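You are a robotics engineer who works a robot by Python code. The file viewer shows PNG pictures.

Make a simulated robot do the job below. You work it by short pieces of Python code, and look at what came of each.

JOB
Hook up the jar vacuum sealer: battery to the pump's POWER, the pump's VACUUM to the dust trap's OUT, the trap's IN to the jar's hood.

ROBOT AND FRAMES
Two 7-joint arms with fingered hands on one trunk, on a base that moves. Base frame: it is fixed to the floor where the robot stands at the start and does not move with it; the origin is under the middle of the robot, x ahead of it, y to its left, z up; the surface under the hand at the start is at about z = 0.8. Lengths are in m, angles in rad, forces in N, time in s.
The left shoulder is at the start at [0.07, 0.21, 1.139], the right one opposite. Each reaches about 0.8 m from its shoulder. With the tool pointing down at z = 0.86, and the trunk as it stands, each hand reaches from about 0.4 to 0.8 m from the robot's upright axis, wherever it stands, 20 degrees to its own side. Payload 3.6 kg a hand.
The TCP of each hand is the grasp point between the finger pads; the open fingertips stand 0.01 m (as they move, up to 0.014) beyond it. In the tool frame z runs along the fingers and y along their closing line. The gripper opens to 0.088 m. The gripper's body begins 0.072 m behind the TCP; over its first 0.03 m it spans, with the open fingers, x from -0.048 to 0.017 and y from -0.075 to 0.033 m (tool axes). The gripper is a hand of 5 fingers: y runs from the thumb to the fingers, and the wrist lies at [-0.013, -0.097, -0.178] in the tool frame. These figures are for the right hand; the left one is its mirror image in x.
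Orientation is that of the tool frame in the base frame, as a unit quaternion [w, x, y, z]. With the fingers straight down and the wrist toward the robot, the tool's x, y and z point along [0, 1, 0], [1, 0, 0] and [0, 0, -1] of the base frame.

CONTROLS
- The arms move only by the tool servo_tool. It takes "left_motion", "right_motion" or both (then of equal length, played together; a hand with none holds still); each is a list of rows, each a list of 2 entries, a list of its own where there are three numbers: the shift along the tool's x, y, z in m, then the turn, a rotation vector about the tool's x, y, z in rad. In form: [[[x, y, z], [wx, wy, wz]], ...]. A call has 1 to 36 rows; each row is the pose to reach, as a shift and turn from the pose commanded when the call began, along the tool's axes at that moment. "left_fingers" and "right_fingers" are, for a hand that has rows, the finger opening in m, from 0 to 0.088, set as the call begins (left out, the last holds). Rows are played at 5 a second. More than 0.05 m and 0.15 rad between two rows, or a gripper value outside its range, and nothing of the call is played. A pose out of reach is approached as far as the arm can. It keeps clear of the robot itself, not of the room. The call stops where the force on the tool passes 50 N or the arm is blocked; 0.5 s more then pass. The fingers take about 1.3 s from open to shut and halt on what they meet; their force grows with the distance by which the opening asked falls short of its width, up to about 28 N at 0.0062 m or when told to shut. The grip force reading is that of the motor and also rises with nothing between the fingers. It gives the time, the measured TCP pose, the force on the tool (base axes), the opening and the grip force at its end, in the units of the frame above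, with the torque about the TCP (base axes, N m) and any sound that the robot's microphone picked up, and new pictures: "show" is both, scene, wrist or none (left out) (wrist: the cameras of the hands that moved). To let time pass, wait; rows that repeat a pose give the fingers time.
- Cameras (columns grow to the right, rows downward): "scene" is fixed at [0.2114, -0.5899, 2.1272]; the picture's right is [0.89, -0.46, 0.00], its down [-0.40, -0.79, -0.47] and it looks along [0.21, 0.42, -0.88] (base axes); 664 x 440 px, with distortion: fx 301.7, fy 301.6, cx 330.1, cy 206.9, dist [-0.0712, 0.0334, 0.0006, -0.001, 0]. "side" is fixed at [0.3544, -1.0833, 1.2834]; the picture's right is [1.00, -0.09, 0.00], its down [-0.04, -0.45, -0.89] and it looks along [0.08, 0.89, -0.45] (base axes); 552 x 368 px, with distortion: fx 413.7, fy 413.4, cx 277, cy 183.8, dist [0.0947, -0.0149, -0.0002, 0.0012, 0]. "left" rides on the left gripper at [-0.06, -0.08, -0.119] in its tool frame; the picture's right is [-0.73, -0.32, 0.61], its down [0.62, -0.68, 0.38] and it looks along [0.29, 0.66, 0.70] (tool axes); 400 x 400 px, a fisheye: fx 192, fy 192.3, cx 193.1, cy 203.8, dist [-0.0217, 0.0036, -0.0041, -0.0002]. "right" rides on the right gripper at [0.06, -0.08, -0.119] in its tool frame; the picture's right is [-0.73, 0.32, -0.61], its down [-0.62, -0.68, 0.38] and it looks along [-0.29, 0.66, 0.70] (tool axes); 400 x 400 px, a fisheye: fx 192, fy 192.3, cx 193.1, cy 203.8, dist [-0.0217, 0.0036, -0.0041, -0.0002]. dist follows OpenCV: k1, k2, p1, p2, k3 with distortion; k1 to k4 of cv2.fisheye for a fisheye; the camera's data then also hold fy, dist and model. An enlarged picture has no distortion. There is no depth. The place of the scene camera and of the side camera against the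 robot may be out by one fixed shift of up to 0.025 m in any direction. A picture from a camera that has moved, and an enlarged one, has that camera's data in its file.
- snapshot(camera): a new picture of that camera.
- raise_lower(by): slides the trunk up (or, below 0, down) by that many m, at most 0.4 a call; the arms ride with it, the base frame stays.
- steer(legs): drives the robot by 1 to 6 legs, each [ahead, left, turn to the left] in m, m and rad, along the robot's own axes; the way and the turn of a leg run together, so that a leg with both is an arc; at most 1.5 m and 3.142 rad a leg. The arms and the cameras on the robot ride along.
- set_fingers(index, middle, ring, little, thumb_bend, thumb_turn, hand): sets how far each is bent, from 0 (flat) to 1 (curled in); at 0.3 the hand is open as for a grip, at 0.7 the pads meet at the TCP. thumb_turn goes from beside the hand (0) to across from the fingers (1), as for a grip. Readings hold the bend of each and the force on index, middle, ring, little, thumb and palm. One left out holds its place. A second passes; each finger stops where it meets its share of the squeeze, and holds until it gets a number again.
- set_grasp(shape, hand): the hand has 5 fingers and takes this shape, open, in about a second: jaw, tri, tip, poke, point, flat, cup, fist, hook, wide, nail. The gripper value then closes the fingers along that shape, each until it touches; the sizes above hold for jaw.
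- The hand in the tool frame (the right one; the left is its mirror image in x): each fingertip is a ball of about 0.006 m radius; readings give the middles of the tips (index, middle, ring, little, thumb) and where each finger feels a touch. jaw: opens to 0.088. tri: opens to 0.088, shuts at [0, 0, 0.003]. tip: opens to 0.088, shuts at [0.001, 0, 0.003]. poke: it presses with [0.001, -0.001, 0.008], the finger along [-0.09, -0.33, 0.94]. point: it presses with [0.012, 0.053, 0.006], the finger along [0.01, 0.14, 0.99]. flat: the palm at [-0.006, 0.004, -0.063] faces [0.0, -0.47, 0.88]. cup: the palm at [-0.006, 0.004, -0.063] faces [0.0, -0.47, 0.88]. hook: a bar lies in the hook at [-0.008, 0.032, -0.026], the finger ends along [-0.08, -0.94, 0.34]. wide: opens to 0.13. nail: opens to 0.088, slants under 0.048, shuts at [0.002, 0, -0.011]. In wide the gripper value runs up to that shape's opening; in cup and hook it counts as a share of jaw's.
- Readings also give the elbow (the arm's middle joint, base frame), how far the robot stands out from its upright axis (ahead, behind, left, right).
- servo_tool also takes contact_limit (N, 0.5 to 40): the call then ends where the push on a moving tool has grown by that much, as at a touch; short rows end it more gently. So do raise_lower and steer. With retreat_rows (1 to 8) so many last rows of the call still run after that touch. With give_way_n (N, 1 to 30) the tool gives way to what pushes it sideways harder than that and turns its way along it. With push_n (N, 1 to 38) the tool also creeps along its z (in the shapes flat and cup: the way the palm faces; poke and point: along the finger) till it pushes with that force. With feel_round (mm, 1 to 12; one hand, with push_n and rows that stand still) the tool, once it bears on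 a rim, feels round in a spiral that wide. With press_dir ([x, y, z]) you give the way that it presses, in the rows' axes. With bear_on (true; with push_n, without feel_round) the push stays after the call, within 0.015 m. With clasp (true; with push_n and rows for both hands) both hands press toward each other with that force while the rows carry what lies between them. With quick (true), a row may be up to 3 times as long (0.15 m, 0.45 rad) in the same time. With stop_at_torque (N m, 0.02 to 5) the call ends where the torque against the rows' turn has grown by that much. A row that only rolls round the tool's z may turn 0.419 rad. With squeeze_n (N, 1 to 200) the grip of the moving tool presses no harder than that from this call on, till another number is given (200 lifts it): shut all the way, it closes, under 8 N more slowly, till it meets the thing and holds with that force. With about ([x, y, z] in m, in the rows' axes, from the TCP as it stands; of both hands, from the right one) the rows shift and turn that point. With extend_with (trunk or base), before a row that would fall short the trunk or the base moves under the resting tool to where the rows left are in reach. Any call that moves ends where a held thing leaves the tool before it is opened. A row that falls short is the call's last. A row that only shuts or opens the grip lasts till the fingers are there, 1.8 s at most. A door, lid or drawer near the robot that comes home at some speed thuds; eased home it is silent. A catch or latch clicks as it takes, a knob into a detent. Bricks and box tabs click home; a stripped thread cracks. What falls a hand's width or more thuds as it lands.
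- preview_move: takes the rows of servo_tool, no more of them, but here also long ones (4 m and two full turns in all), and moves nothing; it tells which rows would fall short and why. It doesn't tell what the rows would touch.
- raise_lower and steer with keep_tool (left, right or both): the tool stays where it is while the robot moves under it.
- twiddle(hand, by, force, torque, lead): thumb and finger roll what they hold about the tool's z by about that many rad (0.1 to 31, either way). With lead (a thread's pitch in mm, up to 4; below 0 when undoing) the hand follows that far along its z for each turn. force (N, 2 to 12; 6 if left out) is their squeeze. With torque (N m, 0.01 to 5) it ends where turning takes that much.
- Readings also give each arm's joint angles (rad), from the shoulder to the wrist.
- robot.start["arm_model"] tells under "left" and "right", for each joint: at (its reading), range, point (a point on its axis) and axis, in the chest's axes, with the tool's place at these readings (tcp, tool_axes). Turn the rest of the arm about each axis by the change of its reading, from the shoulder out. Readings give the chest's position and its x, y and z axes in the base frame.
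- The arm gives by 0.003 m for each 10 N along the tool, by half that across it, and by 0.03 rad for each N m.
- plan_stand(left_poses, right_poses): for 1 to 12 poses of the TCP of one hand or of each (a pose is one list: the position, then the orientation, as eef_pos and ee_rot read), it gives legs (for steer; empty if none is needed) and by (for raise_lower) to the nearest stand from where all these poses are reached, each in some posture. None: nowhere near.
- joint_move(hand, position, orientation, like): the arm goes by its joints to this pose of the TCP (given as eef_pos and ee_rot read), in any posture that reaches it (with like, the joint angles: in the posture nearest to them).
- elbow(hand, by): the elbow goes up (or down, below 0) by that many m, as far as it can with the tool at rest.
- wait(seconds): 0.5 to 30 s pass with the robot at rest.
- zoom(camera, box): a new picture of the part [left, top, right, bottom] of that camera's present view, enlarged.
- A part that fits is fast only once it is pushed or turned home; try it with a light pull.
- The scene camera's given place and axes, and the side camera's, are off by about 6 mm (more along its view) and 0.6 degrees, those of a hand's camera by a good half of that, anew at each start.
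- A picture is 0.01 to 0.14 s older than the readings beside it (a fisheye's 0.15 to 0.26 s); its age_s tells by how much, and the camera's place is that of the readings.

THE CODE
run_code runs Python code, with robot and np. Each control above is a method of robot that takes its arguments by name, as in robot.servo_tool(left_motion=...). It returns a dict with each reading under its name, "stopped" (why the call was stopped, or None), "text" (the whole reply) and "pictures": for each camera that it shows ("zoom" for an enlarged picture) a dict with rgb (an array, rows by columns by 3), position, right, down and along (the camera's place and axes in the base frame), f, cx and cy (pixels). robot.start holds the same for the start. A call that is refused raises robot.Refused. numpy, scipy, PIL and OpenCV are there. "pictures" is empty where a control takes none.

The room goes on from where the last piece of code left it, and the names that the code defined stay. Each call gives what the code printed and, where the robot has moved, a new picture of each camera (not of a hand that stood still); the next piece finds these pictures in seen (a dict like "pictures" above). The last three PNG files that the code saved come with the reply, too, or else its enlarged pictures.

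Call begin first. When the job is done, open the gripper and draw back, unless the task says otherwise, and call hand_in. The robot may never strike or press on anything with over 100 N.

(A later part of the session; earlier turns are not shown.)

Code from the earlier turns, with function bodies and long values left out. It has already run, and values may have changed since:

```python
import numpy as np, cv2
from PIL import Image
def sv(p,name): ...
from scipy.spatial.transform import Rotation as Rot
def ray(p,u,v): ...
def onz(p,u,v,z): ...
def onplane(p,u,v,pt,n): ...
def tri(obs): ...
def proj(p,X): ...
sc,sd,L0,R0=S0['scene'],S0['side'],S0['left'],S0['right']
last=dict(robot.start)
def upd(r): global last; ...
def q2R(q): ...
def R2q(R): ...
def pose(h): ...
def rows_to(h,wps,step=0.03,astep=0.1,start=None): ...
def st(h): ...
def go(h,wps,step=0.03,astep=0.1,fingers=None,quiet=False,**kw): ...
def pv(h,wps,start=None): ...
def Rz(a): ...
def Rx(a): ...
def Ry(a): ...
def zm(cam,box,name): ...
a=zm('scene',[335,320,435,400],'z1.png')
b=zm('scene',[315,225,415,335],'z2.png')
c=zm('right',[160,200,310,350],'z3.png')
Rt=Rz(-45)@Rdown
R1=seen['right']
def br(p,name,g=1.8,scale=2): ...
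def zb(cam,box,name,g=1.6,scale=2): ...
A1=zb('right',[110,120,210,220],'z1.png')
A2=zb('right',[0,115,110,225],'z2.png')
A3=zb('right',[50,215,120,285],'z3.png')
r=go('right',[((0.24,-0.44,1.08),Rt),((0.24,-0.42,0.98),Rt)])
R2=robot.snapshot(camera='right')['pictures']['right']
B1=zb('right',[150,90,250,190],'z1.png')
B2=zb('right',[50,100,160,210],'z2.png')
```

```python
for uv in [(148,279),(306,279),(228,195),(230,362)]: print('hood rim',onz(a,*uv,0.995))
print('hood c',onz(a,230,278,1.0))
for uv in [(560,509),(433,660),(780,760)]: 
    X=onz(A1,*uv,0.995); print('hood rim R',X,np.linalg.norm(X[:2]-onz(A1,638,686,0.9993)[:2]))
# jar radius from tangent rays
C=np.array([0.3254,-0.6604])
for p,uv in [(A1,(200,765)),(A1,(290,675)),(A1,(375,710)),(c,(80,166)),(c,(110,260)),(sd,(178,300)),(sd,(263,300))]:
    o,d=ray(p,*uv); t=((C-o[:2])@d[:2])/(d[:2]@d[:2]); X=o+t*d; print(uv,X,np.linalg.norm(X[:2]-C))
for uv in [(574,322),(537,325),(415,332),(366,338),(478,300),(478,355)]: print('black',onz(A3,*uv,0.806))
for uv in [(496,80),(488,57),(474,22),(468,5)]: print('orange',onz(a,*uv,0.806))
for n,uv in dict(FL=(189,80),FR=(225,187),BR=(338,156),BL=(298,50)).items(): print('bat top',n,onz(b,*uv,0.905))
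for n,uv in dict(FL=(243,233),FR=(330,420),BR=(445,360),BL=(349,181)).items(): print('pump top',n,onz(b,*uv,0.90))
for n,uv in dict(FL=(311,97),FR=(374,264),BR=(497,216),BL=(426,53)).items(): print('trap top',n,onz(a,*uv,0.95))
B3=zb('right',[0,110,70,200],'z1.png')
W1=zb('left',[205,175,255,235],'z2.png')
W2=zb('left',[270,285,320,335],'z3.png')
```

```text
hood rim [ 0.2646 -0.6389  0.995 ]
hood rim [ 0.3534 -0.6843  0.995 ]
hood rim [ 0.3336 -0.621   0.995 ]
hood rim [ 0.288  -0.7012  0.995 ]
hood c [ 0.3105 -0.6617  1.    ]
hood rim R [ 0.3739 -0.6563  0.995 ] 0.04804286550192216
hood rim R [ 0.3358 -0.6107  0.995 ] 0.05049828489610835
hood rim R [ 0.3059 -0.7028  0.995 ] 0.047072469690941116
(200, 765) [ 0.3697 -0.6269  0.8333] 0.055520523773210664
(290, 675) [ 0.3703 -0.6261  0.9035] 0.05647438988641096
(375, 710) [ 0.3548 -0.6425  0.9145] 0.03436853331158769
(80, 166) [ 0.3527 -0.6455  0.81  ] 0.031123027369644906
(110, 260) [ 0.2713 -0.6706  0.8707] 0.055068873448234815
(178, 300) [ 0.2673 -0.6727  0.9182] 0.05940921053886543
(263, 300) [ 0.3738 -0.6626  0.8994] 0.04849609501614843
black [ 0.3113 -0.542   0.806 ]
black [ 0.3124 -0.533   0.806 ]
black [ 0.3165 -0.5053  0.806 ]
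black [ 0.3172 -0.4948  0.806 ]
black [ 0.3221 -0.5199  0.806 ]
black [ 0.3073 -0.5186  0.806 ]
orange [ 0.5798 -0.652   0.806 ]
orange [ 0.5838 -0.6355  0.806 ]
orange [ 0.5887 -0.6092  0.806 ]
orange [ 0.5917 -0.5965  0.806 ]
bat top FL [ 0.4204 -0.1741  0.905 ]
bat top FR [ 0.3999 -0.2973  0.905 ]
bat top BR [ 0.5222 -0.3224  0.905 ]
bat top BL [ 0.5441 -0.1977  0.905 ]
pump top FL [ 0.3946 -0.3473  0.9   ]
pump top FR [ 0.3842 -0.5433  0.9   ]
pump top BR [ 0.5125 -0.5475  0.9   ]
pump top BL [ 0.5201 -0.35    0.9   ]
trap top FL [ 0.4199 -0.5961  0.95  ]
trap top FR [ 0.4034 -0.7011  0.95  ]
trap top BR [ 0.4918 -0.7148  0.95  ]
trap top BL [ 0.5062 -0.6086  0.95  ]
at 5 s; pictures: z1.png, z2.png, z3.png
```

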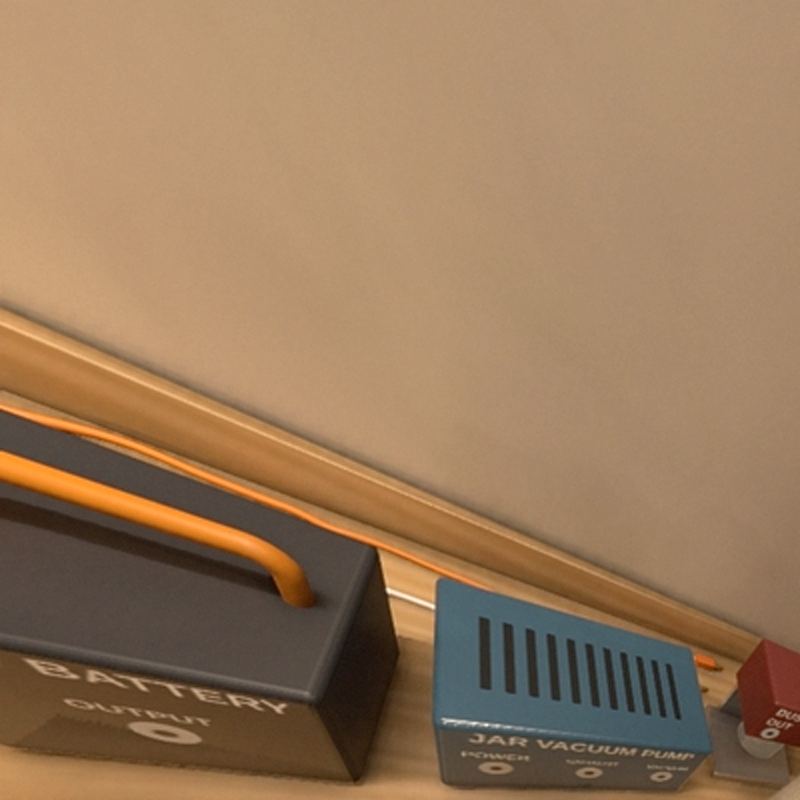

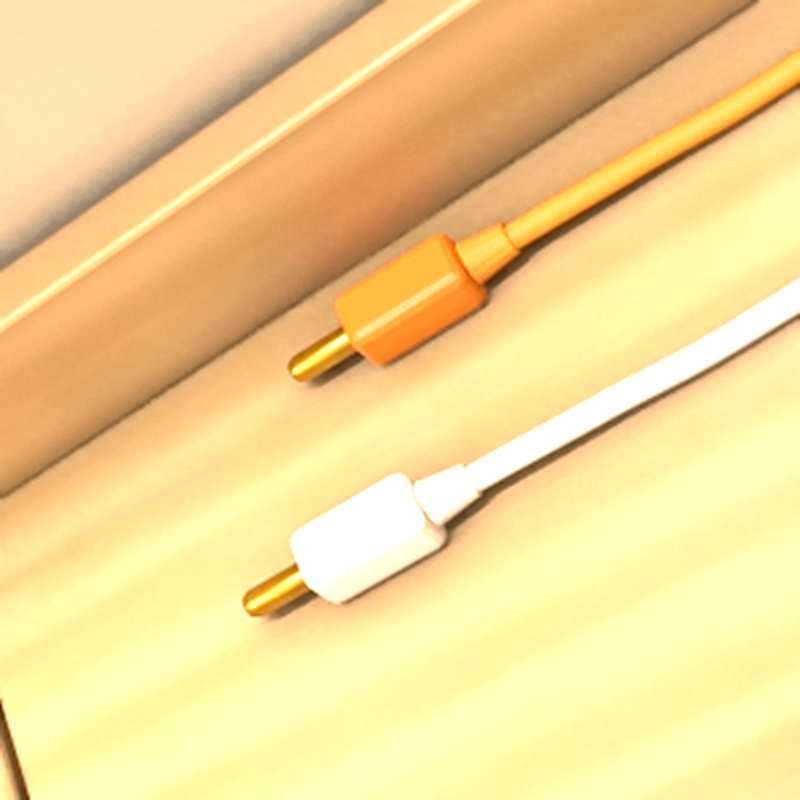

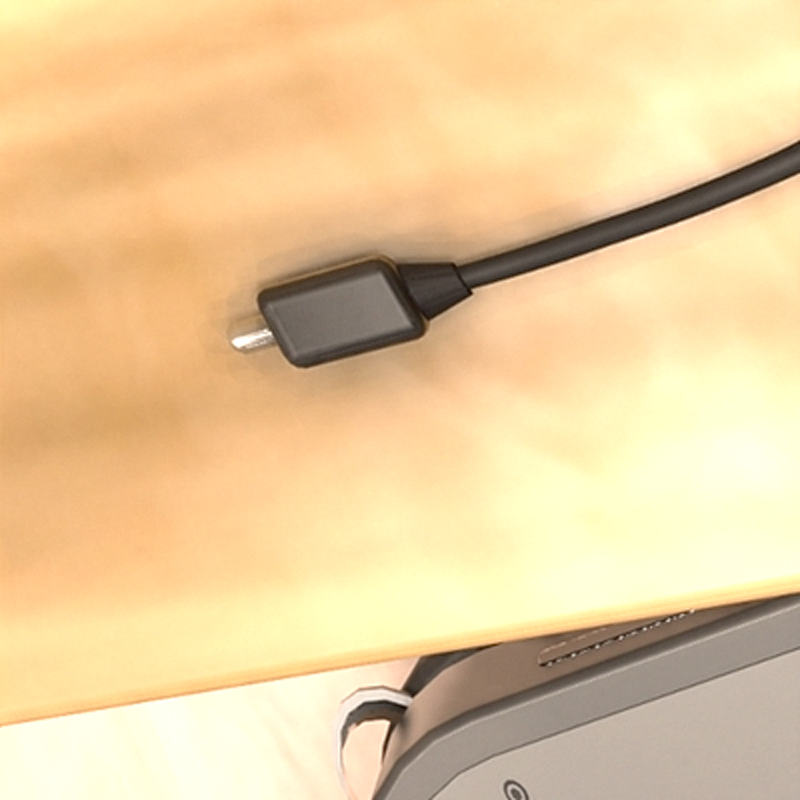

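```python
from scipy.optimize import least_squares
AM=robot.start['arm_model']
def rod(ax,a):
    K=np.array([[0,-ax[2],ax[1]],[ax[2],0,-ax[0]],[-ax[1],ax[0],0]]); return np.eye(3)+np.sin(a)*K+(1-np.cos(a))*K@K
MD={}
for h in('left','right'):
    m=AM[h]; ax=np.array(m['axis']); ax/=np.linalg.norm(ax,axis=1)[:,None]
    MD[h]=dict(at=np.array(m['at']),ax=ax,pt=np.array(m['point']),tcp=np.array(m['tcp']),R=np.array(m['tool_axes']).T,rg=np.array(m['range']))
def fk(h,q,full=False):
    m=MD[h]; R=np.eye(3); t=np.zeros(3); pts=[]; axs=[]
    for i in range(7):
        pts.append(R@m['pt'][i]+t); axs.append(R@m['ax'][i])
        Ri=rod(m['ax'][i],q[i]-m['at'][i]); ti=m['pt'][i]-Ri@m['pt'][i]
        t=R@ti+t; R=R@Ri
    if full: return R@m['tcp']+t,R@m['R'],np.array(pts),np.array(axs)
    return R@m['tcp']+t,R@m['R']
def chest(): return np.array(last['chest position']),np.array(last['chest axes']).T
cp,cR=chest()
p,R,pts,axs=fk('right',last['right_joint angles'],True); print(cp+cR@p,last['right_eef_pos'],R2q(cR@R),last['right_ee_rot']); print(pts+cp)
def ik(h,p,R,cp,cR,q0,iters=60,mid_w=0.02):
    m=MD[h]; pc=cR.T@(np.array(p)-cp); Rc=cR.T@R; q=np.array(q0,float); lo,hi=m['rg'].T; mid=(lo+hi)/2; hw=(hi-lo)/2
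    for it in range(iters):
        pp,RR,pts,axs=fk(h,q,True)
        e=np.r_[pc-pp,0.3*Rot.from_matrix(Rc@RR.T).as_rotvec()]
        J=np.vstack([np.cross(axs,pp-pts).T,0.3*axs.T])
        Jp=J.T@np.linalg.inv(J@J.T+1e-4*np.eye(6))
        u=(q-mid)/hw; g=-(u**7)/hw*0.3*(it<iters-8)
        dq=Jp@e+(np.eye(7)-Jp@J)@g
        n=np.abs(dq).max()
        if n>0.3: dq*=0.3/n
        q=np.clip(q+dq,lo,hi)
    pp,RR,pts,axs=fk(h,q,True)
    err=np.linalg.norm(np.r_[pc-pp,0.3*Rot.from_matrix(Rc@RR.T).as_rotvec()])
    return q,err,np.minimum(q-lo,hi-q).min(),(cR@pts.T).T+cp
def Rplug(h,yaw,tilt,roll=0):
    # tool orientation for plug axis at heading yaw (deg, horizontal), pin toward index side, fingers tilted toward the pin by tilt
    if h=='right': R=np.array([[1,0,0],[0,-1,0],[0,0,-1.]])
    else: R=np.array([[-1,0,0],[0,1,0],[0,0,-1.]])
    return Rz(yaw)@Rx(roll)@Ry(-tilt)@R
print(Rplug('right',0,20))
qr=np.array(last['right_joint angles'])
for tilt in (15,30):
  for dz in(0,0.1):
    for (x,y) in [(0.42,-0.24),(0.40,-0.38),(0.40,-0.51),(0.42,-0.62),(0.55,-0.24),(0.55,-0.4)]:
        q,e,mg,pts=ik('right',(x,y,0.85),Rplug('right',-5,tilt),np.array([0,0,1.139+dz]),np.eye(3),qr)
        print(tilt,dz,x,y,'err %.4f mg %.2f'%(e,mg),q.round(2),'elb',pts[3].round(2))
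```

```text
[ 0.2415 -0.456   1.086 ] [0.2435, -0.4561, 1.083] [1.0540682071483568e-05, 0.924615051403002, 0.3809009871789305, -0.0012019043366245882] [0.0, 0.925, 0.381, -0.003]
[[ 0.0692 -0.1433  1.1402]
 [ 0.0692 -0.2113  1.1403]
 [ 0.0041 -0.2679  1.1722]
 [-0.1273 -0.4168  1.2589]
 [-0.031  -0.4264  1.2715]
 [ 0.1645 -0.3957  1.2648]
 [ 0.1878 -0.4193  1.2209]]
[[ 0.9397  0.      0.342 ]
 [ 0.     -1.      0.    ]
 [ 0.342   0.     -0.9397]]
15 0 0.42 -0.24 err 0.1126 mg 0.00 [ 1.94  0.55 -2.45  2.18  1.25 -1.41  3.  ] elb [ 0.33 -0.35  1.22]
15 0 0.4 -0.38 err 0.0603 mg 0.00 [ 2.07  1.09 -2.57  2.24  0.93 -1.41  2.98] elb [ 0.22 -0.47  1.19]
15 0 0.4 -0.51 err 0.0164 mg 0.00 [ 0.79  1.55 -1.19  2.03  0.71 -1.41  2.41] elb [ 0.1  -0.51  1.12]
15 0 0.42 -0.62 err 0.0000 mg 0.22 [ 0.83  1.56 -1.21  1.65  0.79 -1.19  2.13] elb [ 0.1  -0.51  1.13]
15 0 0.55 -0.24 err 0.0000 mg 0.03 [ 1.91  0.35 -2.5   1.62  1.45 -1.32  2.97] elb [ 0.35 -0.3   1.22]
15 0 0.55 -0.4 err 0.0000 mg 0.07 [ 1.83  0.83 -2.36  1.6   1.11 -1.34  2.66] elb [ 0.29 -0.42  1.18]
15 0.1 0.42 -0.24 err 0.1314 mg 0.00 [ 1.47  0.63 -2.23  2.    0.92 -1.41  3.  ] elb [ 0.33 -0.37  1.2 ]
15 0.1 0.4 -0.38 err 0.0280 mg 0.00 [ 1.49  1.07 -2.29  2.03  0.7  -1.41  3.  ] elb [ 0.23 -0.47  1.21]
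15 0.1 0.4 -0.51 err 0.0000 mg 0.12 [ 0.85  1.39 -1.51  1.83  0.56 -1.29  2.58] elb [ 0.13 -0.51  1.19]
15 0.1 0.42 -0.62 err 0.0000 mg 0.40 [ 0.82  1.39 -1.43  1.45  0.67 -1.01  2.29] elb [ 0.13 -0.51  1.19]
15 0.1 0.55 -0.24 err 0.0000 mg 0.00 [ 1.58  0.36 -2.37  1.43  1.23 -1.33  3.  ] elb [ 0.36 -0.3   1.22]
15 0.1 0.55 -0.4 err 0.0000 mg 0.10 [ 1.41  0.81 -2.07  1.41  0.9  -1.31  2.67] elb [ 0.29 -0.41  1.19]
30 0 0.42 -0.24 err 0.2781 mg 0.00 [ 1.56  0.8  -2.09  2.47  0.7  -1.41  3.  ] elb [ 0.3  -0.41  1.12]
30 0 0.4 -0.38 err 0.1157 mg 0.00 [ 1.39  1.35 -1.94  2.38  0.49 -1.41  3.  ] elb [ 0.16 -0.5   1.11]
30 0 0.4 -0.51 err 0.0000 mg 0.12 [ 0.89  1.64 -1.43  2.13  0.46 -1.29  2.73] elb [ 0.08 -0.52  1.14]
30 0 0.42 -0.62 err 0.0000 mg 0.44 [ 1.02  1.65 -1.52  1.76  0.57 -0.97  2.49] elb [ 0.07 -0.52  1.14]
30 0 0.55 -0.24 err 0.0887 mg 0.00 [ 1.73  0.54 -2.25  1.8   0.98 -1.41  3.  ] elb [ 0.34 -0.35  1.16]
30 0 0.55 -0.4 err 0.0026 mg 0.00 [ 1.63  1.   -2.11  1.77  0.72 -1.41  2.87] elb [ 0.26 -0.45  1.14]
30 0.1 0.42 -0.24 err 0.2564 mg 0.00 [ 0.83  0.82 -1.56  2.23  0.27 -1.41  3.  ] elb [ 0.24 -0.41  1.08]
30 0.1 0.4 -0.38 err 0.0785 mg 0.00 [ 0.7   1.21 -1.47  2.12  0.23 -1.41  3.  ] elb [ 0.16 -0.49  1.14]
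30 0.1 0.4 -0.51 err 0.0000 mg 0.08 [ 0.67  1.44 -1.45  1.91  0.26 -1.19  2.92] elb [ 0.11 -0.51  1.19]
30 0.1 0.42 -0.62 err 0.0000 mg 0.26 [ 0.77  1.46 -1.51  1.54  0.37 -0.84  2.74] elb [ 0.11 -0.51  1.2 ]
30 0.1 0.55 -0.24 err 0.1568 mg 0.00 [ 0.77  0.58 -1.21  1.65  0.17 -1.41  2.72] elb [ 0.26 -0.35  1.05]
30 0.1 0.55 -0.4 err 0.0007 mg 0.00 [ 0.94  0.94 -1.47  1.55  0.39 -1.41  2.75] elb [ 0.24 -0.44  1.12]
at 5 s; pictures: none, as the robot has not moved
```

```python
F1=zb('scene',[60,120,360,440],'z1.png',g=1.1,scale=2)
for n,uv,z in [('island top corner',(105,157),0.92),('island top corner2',(103,279),0.92),('island bottom',(183,308),0.0),('base FL',(272,256),0.25),('base FR',(294,312),0.25),('base R',(240,335),0.25),('bin',(405,432),0.3)]:
    print(n,onz(sc,*uv,z))
print(onz(R2,113,265,0.0),onz(R2,113,265,0.4))
print('wall bottom',onz(R2,270,330,0.0),onz(R2,195,386,0.0),onz(R2,195,386,0.8),onz(R1,215,372,0.8))
print(tri([(R2,193,384),(R1,183,392)]))
```

```text
island top corner [-0.3921  0.7717  0.92  ]
island top corner2 [-0.4839  0.1114  0.92  ]
island bottom [-0.5334  0.1803  0.    ]
base FL [0.1664 0.1525 0.25  ]
base FR [ 0.1508 -0.2341  0.25  ]
base R [-0.184  -0.2113  0.25  ]
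bin [ 0.4078 -1.0341  0.3   ]
[ 0.2918 -0.6919  0.    ] [ 0.2711 -0.581   0.4   ]
wall bottom [-0.9165 -2.084   0.    ] [-0.832 -0.955  0.   ] [-0.1254 -0.558   0.8   ] [-0.1176 -0.7495  0.8   ]
(array([-0.8885, -0.9976, -0.1046]), array([0.0005, 0.0005]))
at 5 s; pictures: z1.png
```

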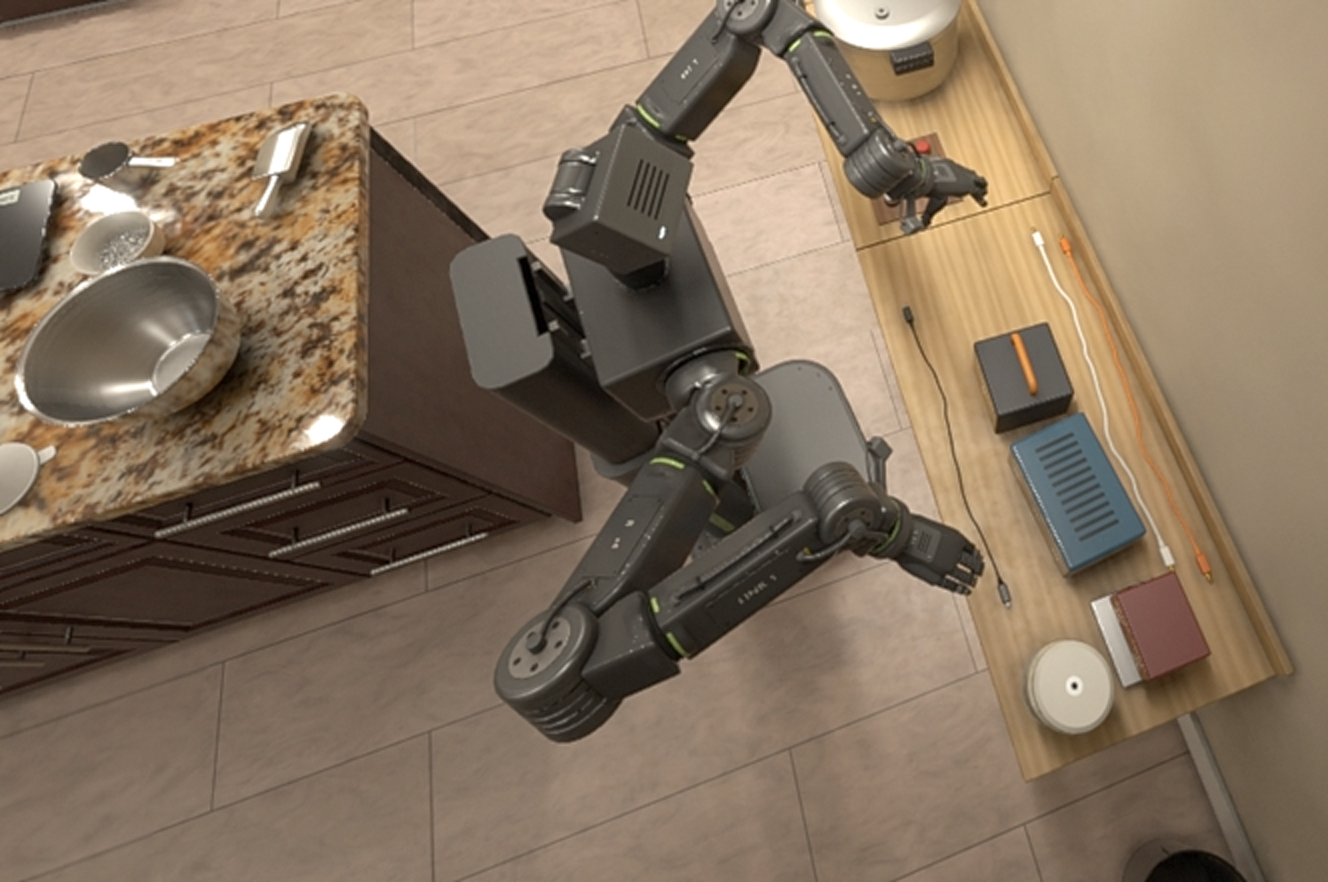

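```python
def hold(h,n=2,**kw):
    a={h+'_motion':[[[0,0,0],[0,0,0]]]*n}
    if 'fingers' in kw: a[h+'_fingers']=kw.pop('fingers')
    r=upd(robot.servo_tool(**a,**kw))
    if r['stopped']: print('STOPPED',r['stopped'])
    return r
ims=[]
for shp in('tip','tri','nail'):
    upd(robot.set_grasp(shape=shp,hand='right'))
    for w in (0.03,0.014):
        hold('right',3,fingers=w)
        print(shp,w,last['right_width'],last['right_fingertips'],last['right_bend'])
    p1=robot.zoom(camera='right',box=[130,150,310,330])['pictures']['zoom']
    p2=robot.zoom(camera='side',box=[80,0,240,150])['pictures']['zoom']
    i1=np.clip((p1['rgb']/255.)**0.7*1.8*255,0,255).astype(np.uint8)
    i2=np.clip((p2['rgb']/255.)**0.7*1.2*255,0,255).astype(np.uint8)
    i2=cv2.resize(i2,(int(i2.shape[1]*400/i2.shape[0]),400))
    Image.fromarray(np.hstack([i1,i2])).save('s_%s.png'%shp)
```

```text
tip 0.03 0.0287 [[0.001, 0.0201, 0.0024], [-0.0065, -0.0032, -0.0395], [-0.0209, -0.0059, -0.0458], [-0.0315, -0.0073, -0.0511], [0.0001, -0.0224, 0.003]] [0.56, 0.93, 0.95, 0.96, 0.57, 1.0]
tip 0.014 0.0122 [[0.001, 0.0128, 0.0041], [-0.0065, -0.0032, -0.0395], [-0.0209, -0.0059, -0.0458], [-0.0315, -0.0073, -0.0511], [-0.0001, -0.0128, 0.0022]] [0.63, 0.93, 0.95, 0.96, 0.65, 1.0]
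tri 0.03 0.0303 [[0.0077, 0.0202, 0.0034], [-0.0087, 0.0206, 0.0028], [-0.0209, -0.0059, -0.0458], [-0.0315, -0.0073, -0.0511], [-0.0002, -0.0221, 0.0025]] [0.57, 0.57, 0.95, 0.96, 0.56, 1.0]
tri 0.014 0.0139 [[0.0071, 0.0127, 0.0028], [-0.0071, 0.0124, 0.0024], [-0.0206, -0.0057, -0.0466], [-0.0315, -0.0073, -0.0511], [-0.0002, -0.0128, 0.0022]] [0.64, 0.64, 0.95, 0.96, 0.64, 1.0]
nail 0.03 0.0305 [[0.0021, 0.0206, -0.01], [-0.0072, -0.0035, -0.0395], [-0.0203, -0.0062, -0.0461], [-0.0315, -0.0073, -0.0511], [0.0012, -0.0212, -0.0115]] [0.66, 0.93, 0.95, 0.96, 0.5, 1.0]
nail 0.014 0.0133 [[0.0032, 0.0118, -0.0107], [-0.0072, -0.0035, -0.0395], [-0.0203, -0.0062, -0.0461], [-0.0294, -0.007, -0.0506], [0.0015, -0.0129, -0.0119]] [0.73, 0.93, 0.95, 0.96, 0.5, 1.0]
at 19 s; pictures: scene, right, side, s_tip.png, s_tri.png, s_nail.png
```

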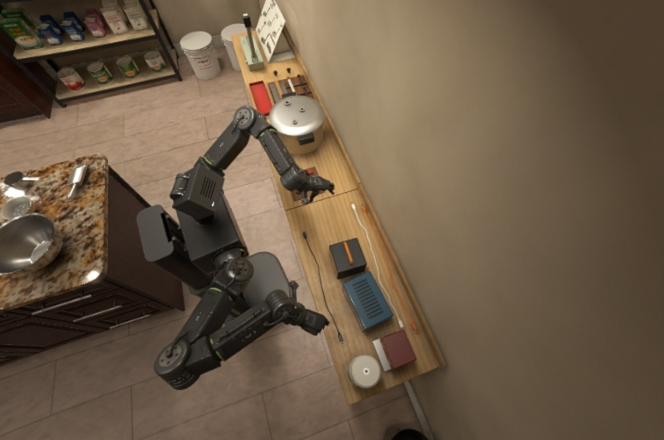

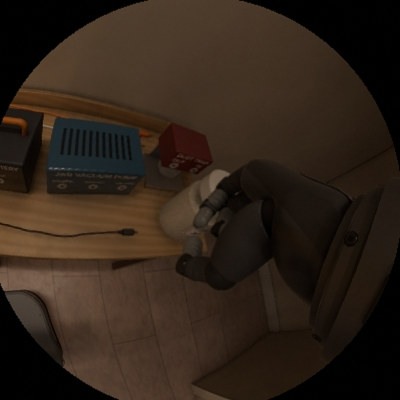

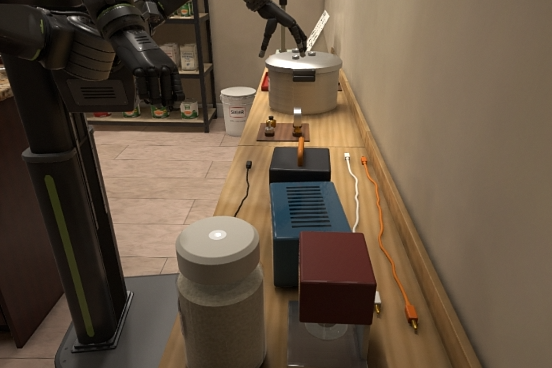

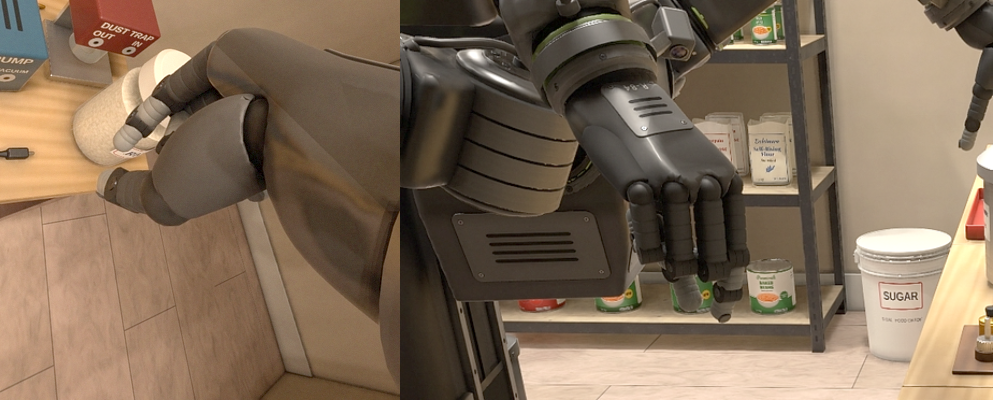

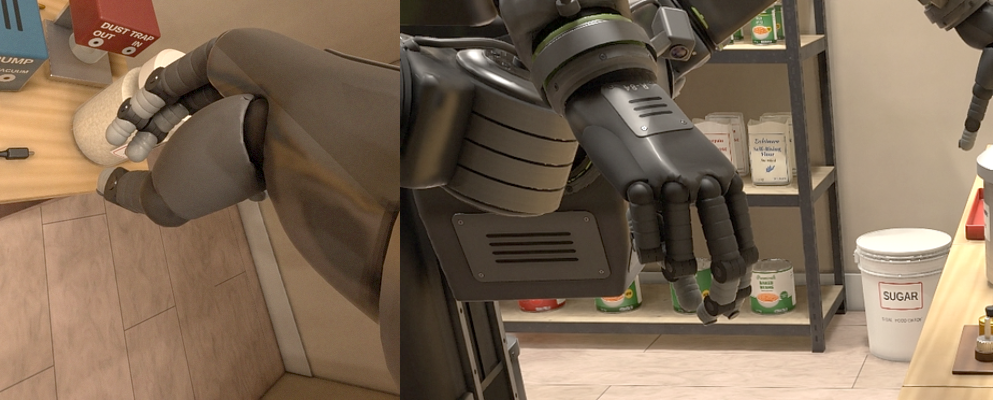

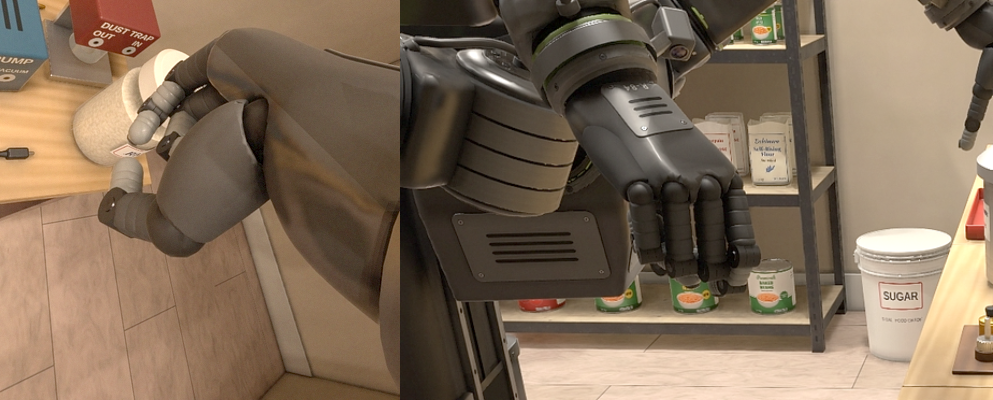

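```python
import time
print(tri([(B3,164,733),(R0,67.5,141)]))
TU=np.array([np.cos(np.radians(-8)),np.sin(np.radians(-8)),0]); TV=np.array([-TU[1],TU[0],0])
QN={'right':np.array([0.83,1.4,-1.3,1.6,0.8,-1.0,1.2]),'left':np.array([0.83,1.4,-1.3,1.6,0.8,-1.0,1.2])}
def stand_score(h,poses,u,v,hd,dz,q0=None):
    cp=u*TU+v*TV+np.array([0,0,1.139+dz]); cR=Rz(hd); out=[]; q=QN[h] if q0 is None else q0
    for p,R in poses:
        q,e,mg,pts=ik(h,p,R,cp,cR,q,iters=30); out.append(mg if e<0.002 else -e*10)
    return out
poses=[((0.385,-0.045,0.81),Rplug('right',87,12)),((0.42,-0.24,0.85),Rplug('right',-10,12)),((0.37,-0.23,0.85),Rplug('right',-10,12))]
t0=time.time(); res=[]
for u in(0,-0.08):
  for v in(0.1,0.2,0.3,0.4):
    for hd in(-8,-30,-50):
      for dz in(0.05,0.15):
        s=stand_score('right',poses,u,v,hd,dz); res.append((min(s),u,v,hd,dz,np.round(s,2)))
res.sort(key=lambda x:-x[0])
for x in res[:20]: print(x)
print(time.time()-t0)
print(fk('left',QN['left'],True)[2],fk('right',QN['right'],True)[2])
```

```text
(array([ 0.4288, -0.2318,  0.845 ]), array([0.0004, 0.0004]))
(np.float64(0.2899658238396281), -0.08, 0.4, -8, 0.15, array([0.39, 0.33, 0.29]))
(np.float64(0.2462450113622261), 0, 0.4, -8, 0.15, array([0.88, 0.25, 0.28]))
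(np.float64(0.19459167254163012), 0, 0.4, -30, 0.15, array([0.9 , 0.26, 0.19]))
(np.float64(0.18966931188546376), 0, 0.4, -8, 0.05, array([0.59, 0.19, 0.22]))
(np.float64(0.16795488656686963), -0.08, 0.4, -8, 0.05, array([0.83, 0.17, 0.18]))
(np.float64(0.16255347770938755), 0, 0.4, -50, 0.05, array([0.7 , 0.27, 0.16]))
(np.float64(0.1585101097260364), -0.08, 0.4, -30, 0.05, array([0.78, 0.24, 0.16]))
(np.float64(0.09429570688172517), 0, 0.4, -30, 0.05, array([0.81, 0.09, 0.14]))
(np.float64(0.09207798145735069), -0.08, 0.3, -8, 0.15, array([0.91, 0.09, 0.09]))
(np.float64(0.0764664065540046), 0, 0.3, -50, 0.15, array([0.73, 0.26, 0.08]))
(np.float64(0.0714486685392155), 0, 0.3, -8, 0.15, array([0.67, 0.07, 0.09]))
(np.float64(0.06101800842264349), -0.08, 0.3, -30, 0.15, array([0.97, 0.24, 0.06]))
(np.float64(0.01634089668784533), -0.08, 0.3, -30, 0.05, array([0.71, 0.02, 0.13]))
(np.float64(0.003974484244553489), -0.08, 0.3, -8, 0.05, array([0.62, 0.  , 0.04]))
(np.float64(0.0035493432330506725), 0, 0.3, -50, 0.05, array([0.66, 0.  , 0.14]))
(np.float64(0.0), 0, 0.3, -30, 0.05, array([0.61, 0.  , 0.1 ]))
(np.float64(-0.02376738635980204), 0, 0.3, -30, 0.15, array([ 0.9 ,  0.01, -0.02]))
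(np.float64(-0.03921411192557365), -0.08, 0.2, -30, 0.05, array([ 0.57, -0.04,  0.13]))
(np.float64(-0.05849948134575019), 0, 0.2, -50, 0.15, array([ 0.62,  0.02, -0.06]))
(np.float64(-0.06519648384784243), 0, 0.2, -30, 0.05, array([ 0.51, -0.07,  0.08]))
2.25396466255188
[[ 0.0683  0.1441  0.    ]
 [ 0.0683  0.212  -0.0001]
 [ 0.0799  0.3027 -0.0108]
 [ 0.1326  0.5095 -0.0485]
 [ 0.2188  0.52   -0.0932]
 [ 0.3925  0.4818 -0.18  ]
 [ 0.4084  0.5061 -0.2266]] [[ 0.0683 -0.1406  0.0005]
 [ 0.0683 -0.2086  0.0006]
 [ 0.0798 -0.2993 -0.0098]
 [ 0.1324 -0.5062 -0.0469]
 [ 0.2186 -0.5169 -0.0915]
 [ 0.3925 -0.4789 -0.1784]
 [ 0.4084 -0.5034 -0.225 ]]
at 19 s; pictures: none, as the robot has not moved
```

```python
from scipy.optimize import minimize
def ikbest(h,p,R,cp,cR,q0):
    m=MD[h]; lo,hi=m['rg'].T
    q,e,mg,pts=ik(h,p,R,cp,cR,q0,iters=15)
    pc=cR.T@(np.array(p)-cp); Rc=cR.T@R
    def eq(x):
        pp,RR=fk(h,x[:7]); return np.r_[pc-pp,0.3*Rot.from_matrix(Rc@RR.T).as_rotvec()]
    def jeq(x):
        pp,RR,pts,axs=fk(h,x[:7],True); return np.hstack([-np.vstack([np.cross(axs,pp-pts).T,0.3*axs.T]),np.zeros((6,1))])
    A=np.vstack([np.hstack([np.eye(7),-np.ones((7,1))]),np.hstack([-np.eye(7),-np.ones((7,1))])]); bb=np.r_[-lo,hi]
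    s=minimize(lambda x:-x[7],np.r_[q,mg],jac=lambda x:np.r_[np.zeros(7),-1.],constraints=[dict(type='eq',fun=eq,jac=jeq),dict(type='ineq',fun=lambda x:A@x+bb,jac=lambda x:A)],method='SLSQP',options=dict(maxiter=30,ftol=1e-4))
    e=np.linalg.norm(eq(s.x)); pts=fk(h,s.x[:7],True)[2]
    return s.x[:7],(s.x[7] if e<0.003 else -1),(cR@pts.T).T+cp
def stand_score(h,poses,u,v,hd,dz,verbose=False):
    cp=u*TU+v*TV+np.array([0,0,1.139+dz]); cR=Rz(hd); out=[]; q=QN[h]
    for p,R in poses:
        q,mg,pts=ikbest(h,p,R,cp,cR,q); out.append(mg)
        if verbose: print('  ',np.round(p,3),'mg %.2f'%mg,q.round(2),'elb',pts[3].round(2),'wr',pts[5].round(2))
    return np.array(out)
print(Rplug('right',0,12,30)@np.array([-0.013,-0.097,-0.178]))
for v in(0.0,0.1,0.2,0.3):
  for hd in(-8,-30):
    for dz in(0.1,0.2):
        poses=[((0.385,-0.045,0.81),Rplug('right',87,12))]+[((0.40,-0.23,0.85),Rplug('right',-10,12,ro)) for ro in(0,20,35)]
        print(v,hd,dz,stand_score('right',poses,-0.04,v,hd,dz).round(2))
```

```text
[-0.0497 -0.0017  0.1969]
0.0 -8 0.1 [ 0.38 -0.17 -0.02  0.14]
0.0 -8 0.2 [ 0.51  0.01  0.01 -0.02]
0.0 -30 0.1 [0.45 0.05 0.15 0.28]
0.0 -30 0.2 [ 0.4  -0.03  0.02  0.02]
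0.1 -8 0.1 [ 0.5  -0.07  0.14  0.34]
0.1 -8 0.2 [ 0.65 -0.01  0.22  0.43]
0.1 -30 0.1 [0.62 0.12 0.29 0.47]
0.1 -30 0.2 [0.65 0.08 0.08 0.05]
0.2 -8 0.1 [0.52 0.09 0.35 0.53]
0.2 -8 0.2 [0.86 0.14 0.41 0.67]
0.2 -30 0.1 [0.76 0.2  0.4  0.52]
0.2 -30 0.2 [0.85 0.19 0.16 0.12]
0.3 -8 0.1 [0.62 0.22 0.46 0.59]
0.3 -8 0.2 [0.96 0.33 0.65 0.77]
0.3 -30 0.1 [0.89 0.29 0.47 0.54]
0.3 -30 0.2 [0.99 0.33 0.29 0.31]
at 19 s; pictures: none, as the robot has not moved
```

```python
upd(robot.set_grasp(shape='tri',hand='right'))
r=upd(robot.raise_lower(by=0.17)); print(r['stopped'])
def drive(u,v,hd,**kw):
    x,y,th=last['robot x, y, heading']; tg=u*TU+v*TV
    dth=np.radians(hd)-th
    legs=[]
    d=Rz(-np.degrees(th))@(tg-np.array([x,y,0]))
    if np.linalg.norm(d)>0.005: legs.append([float(d[0]),float(d[1]),0.0])
    if abs(dth)>0.01: legs.append([0.0,0.0,float(dth)])
    r=upd(robot.steer(legs=legs,**kw)); print('drive',r['stopped'],last['robot x, y, heading'],'want',tg[:2],np.radians(hd),last['stands out'])
    return r
r=drive(-0.04,0.25,-8)
st('left'); st('right')
```

```text
None
drive None [-0.0016, 0.2573, -0.136] want [-0.0048  0.2531] -0.13962634015954636 [0.531, 0.267, 0.308, 0.512]
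left pos [0.4516, 0.1472, 1.2681] q [-0.001, 0.753, 0.658, -0.001] F [-0.1, -0.7, -0.2] M [0.0, 0.0, 0.01] w 0.0877 gf 0.0 
   j [2.168, 0.239, -1.74, 1.836, 1.478, -1.41, 1.611] elb [0.3517, 0.4681, 1.476] ff [0.0, 0.0, 0.0, 0.0, 0.1, 0.0] t 26.0
right pos [0.1738, -0.2288, 1.2536] q [-0.001, 0.949, 0.316, -0.001] F [-0.8, -0.3, 0.5] M [-0.02, 0.01, 0.02] w 0.087 gf 0.1 
   j [1.119, 2.477, -0.82, 2.508, 1.585, -1.189, 1.066] elb [-0.185, -0.14, 1.4241] ff [0.0, 0.0, 0.1, 0.0, 0.1, 0.0] t 26.0
at 26 s; pictures: scene, right, left, side
```

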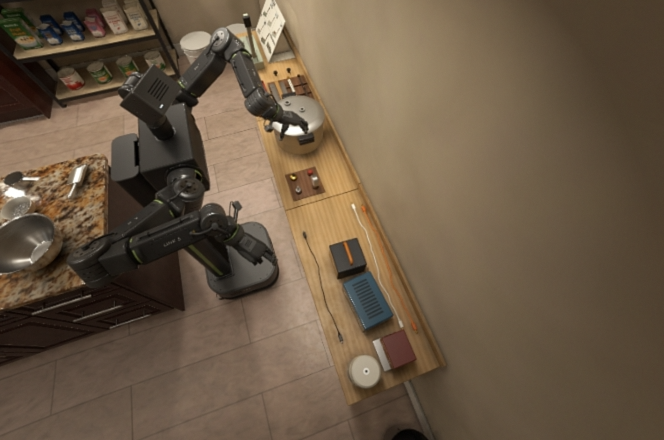

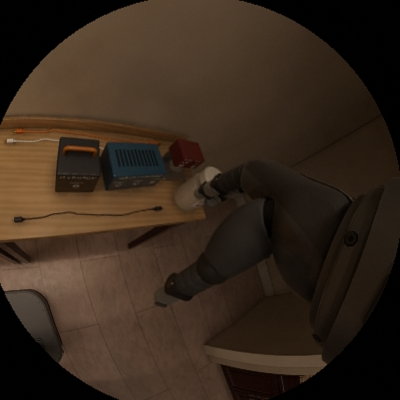

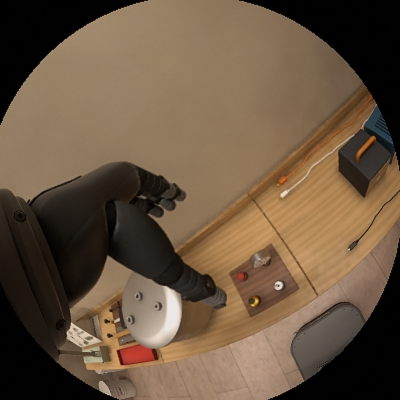

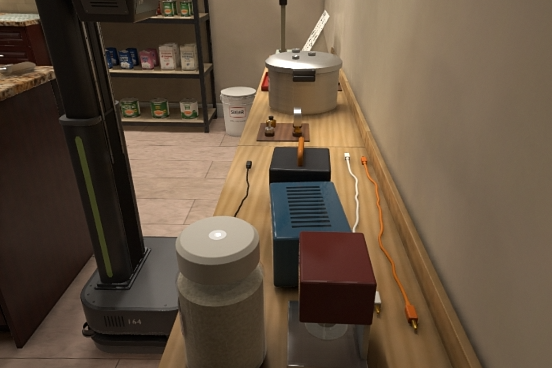

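```python
def look(cam,X,half=0.02,full=None):
    p=full or robot.snapshot(camera=cam)['pictures'][cam]
    P=np.array([proj(p,np.array(X)+half*np.array(d)) for d in[(1,0,0),(-1,0,0),(0,1,0),(0,-1,0),(0,0,1),(0,0,-1)]])
    c=proj(p,X); s=max(np.abs(P-c).max()*1.1,20)
    H,W=p['rgb'].shape[:2]
    box=[int(max(0,c[0]-s)),int(max(0,c[1]-s)),int(min(W,c[0]+s+1)),int(min(H,c[1]+s+1))]
    return robot.zoom(camera=cam,box=box)['pictures']['zoom']
def rect(p,X,e1,e2,half=0.02,res=0.0001):
    n=int(round(2*half/res)); g=(np.arange(n)-(n-1)/2)*res
    G=np.array(X)[None,None]+g[None,:,None]*np.array(e1)[None,None]+g[:,None,None]*np.array(e2)[None,None]-p['position']
    z=G@p['along']; u=p['cx']+p['f']*(G@p['right'])/z; v=p['cy']+p.get('fy',p['f'])*(G@p['down'])/z
    im=cv2.remap(p['rgb'],u.astype(np.float32),v.astype(np.float32),cv2.INTER_CUBIC)
    return im,(lambda x,y: np.array(X)+(x-(n-1)/2)*res*np.array(e1)+(y-(n-1)/2)*res*np.array(e2))
def norm_im(im,pc=99.5):
    f=im.astype(float); return np.clip((f/max(np.percentile(f,pc),1))**0.8*255,0,255).astype(np.uint8)
def ring(p,X,yaw,half=0.02):
    if yaw is None: e1=np.array([0,-1.,0]); e2=np.array([-1.,0,0])
    else: e1=Rz(yaw)@np.array([0,-1.,0]); e2=np.array([0,0,-1.])
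    im,f=rect(p,X,e1,e2,half)
    g=cv2.GaussianBlur(im.astype(np.float32).mean(2),(0,0),2)
    yy,xx=np.mgrid[-115:116,-115:116]; rr=np.hypot(xx,yy)
    T=((rr>40)&(rr<98)).astype(np.float32)
    M=cv2.matchTemplate(g,T,cv2.TM_CCOEFF_NORMED)
    if yaw is None: M=np.abs(M)
    iy,ix=np.unravel_index(M.argmax(),M.shape); c=np.array([ix+115.,iy+115.]); sc_=M.max()
    for it in range(2):
        an=np.linspace(0,2*np.pi,72,endpoint=False); rs=np.arange(75,125,0.5)
        px=c[0]+np.cos(an)[:,None]*rs; py=c[1]+np.sin(an)[:,None]*rs
        pr=cv2.remap(g,px.astype(np.float32),py.astype(np.float32),cv2.INTER_LINEAR)
        d=np.abs(np.gradient(pr,axis=1)); k=d[:,3:-3].argmax(1)+3; E=np.c_[px[np.arange(72),k],py[np.arange(72),k]]
        s=least_squares(lambda x:np.hypot(E[:,0]-x[0],E[:,1]-x[1])-x[2]-x[3]*np.cos(2*an)-x[4]*np.sin(2*an),[c[0],c[1],100,0,0],loss='cauchy',f_scale=1.0)
        c=s.x[:2]
    vis=norm_im(im).copy(); cv2.circle(vis,(int(round(c[0])),int(round(c[1]))),int(round(s.x[2])),(0,255,0),1); cv2.drawMarker(vis,(int(round(c[0])),int(round(c[1]))),(255,0,0),0,10)
    return f(*c),dict(score=float(sc_),r=float(s.x[2]*1e-4),res=float(np.median(np.abs(s.fun)))),vis
SOCK=dict(BAT=[np.array([0.4288,-0.2318,0.845]),-10.],POW=[np.array([0.4076,-0.3764,0.848]),-2.],EXH=[np.array([0.4062,-0.4421,0.848]),-2.],VAC=[np.array([0.4045,-0.5094,0.847]),-2.],OUT=[np.array([0.4341,-0.6212,0.902]),-7.],IN=[np.array([0.4259,-0.6812,0.902]),-7.],HOOD=[np.array([0.3254,-0.6604,0.9993]),None])
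OBS=[]; VIS=[]
def campose(p): return np.array(p['position']),np.array([p['right'],p['down'],p['along']]).T
def observe(cam,names,store=True):
    full=robot.snapshot(camera=cam)['pictures'][cam]; out={}
    for n in names:
        X,yaw=SOCK[n]
        try:
            p=look(cam,X,full=full); Y,info,vis=ring(p,X,yaw)
        except Exception as e:
            print(n,'fail',e); continue
        o,Rc=campose(p); d=Rc.T@(Y-o); d/=np.linalg.norm(d)
        ok=info['score']>0.6 and info['res']<1.5
        cv2.putText(vis,'%d %s %s'%(len(OBS),n,ok),(5,25),0,0.8,(255,255,0),2); VIS.append(cv2.resize(vis,(200,200)))
        print(len(OBS),cam,n,Y,{k:round(v,4) for k,v in info.items()},ok)
        if ok and store: OBS.append(dict(cam=cam,n=n,o=o,R=Rc,d=d,t=last['time_s']))
        out[n]=(Y,p,ok)
    return out
def sheet(name='v.png',w=6):
    global VIS
    V=VIS+[np.zeros_like(VIS[0])]*((-len(VIS))%w)
    Image.fromarray(np.vstack([np.hstack(V[i:i+w]) for i in range(0,len(V),w)])).save(name); VIS=[]
P=((0.28,-0.30,1.0),Rplug('right',30,10,10))
pv('right',[((0.26,-0.28,1.15),Rplug('right',35,0)),P])
r=go('right',[((0.26,-0.28,1.15),Rplug('right',35,0)),P],fingers=0.03)
observe('right',['BAT','POW','EXH','VAC']); sheet()
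```

```text
every row is in reach
right fingertips at the last pose, as now bent (base frame): [[0.31, -0.337, 0.99], [0.299, -0.345, 0.986], [0.256, -0.315, 1.042], [0.246, -0.321, 1.046], [0.256, -0.256, 1.008]]
right pos [0.2783, -0.301, 0.9994] q [-0.108, 0.96, 0.249, 0.061] F [0.3, -0.1, -0.4] M [0.01, -0.03, -0.01] w 0.03 gf 0.1 
   j [0.777, 1.831, -1.351, 2.018, 0.937, -0.73, 1.59] elb [-0.0347, -0.2568, 1.3479] ff [0.1, 0.0, 0.0, 0.0, 0.0, 0.0] t 28.9
0 right BAT [ 0.4277 -0.2383  0.8459] {'score': 0.7758, 'r': 0.0109, 'res': 0.2503} True
1 right POW [ 0.4076 -0.3775  0.8513] {'score': 0.8364, 'r': 0.0105, 'res': 0.3896} True
2 right EXH [ 0.4061 -0.4453  0.8477] {'score': 0.814, 'r': 0.0106, 'res': 0.5527} True
3 right VAC [ 0.4043 -0.514   0.8448] {'score': 0.7996, 'r': 0.0107, 'res': 0.5738} True
at 29 s; pictures: scene, right, side, v.png
```

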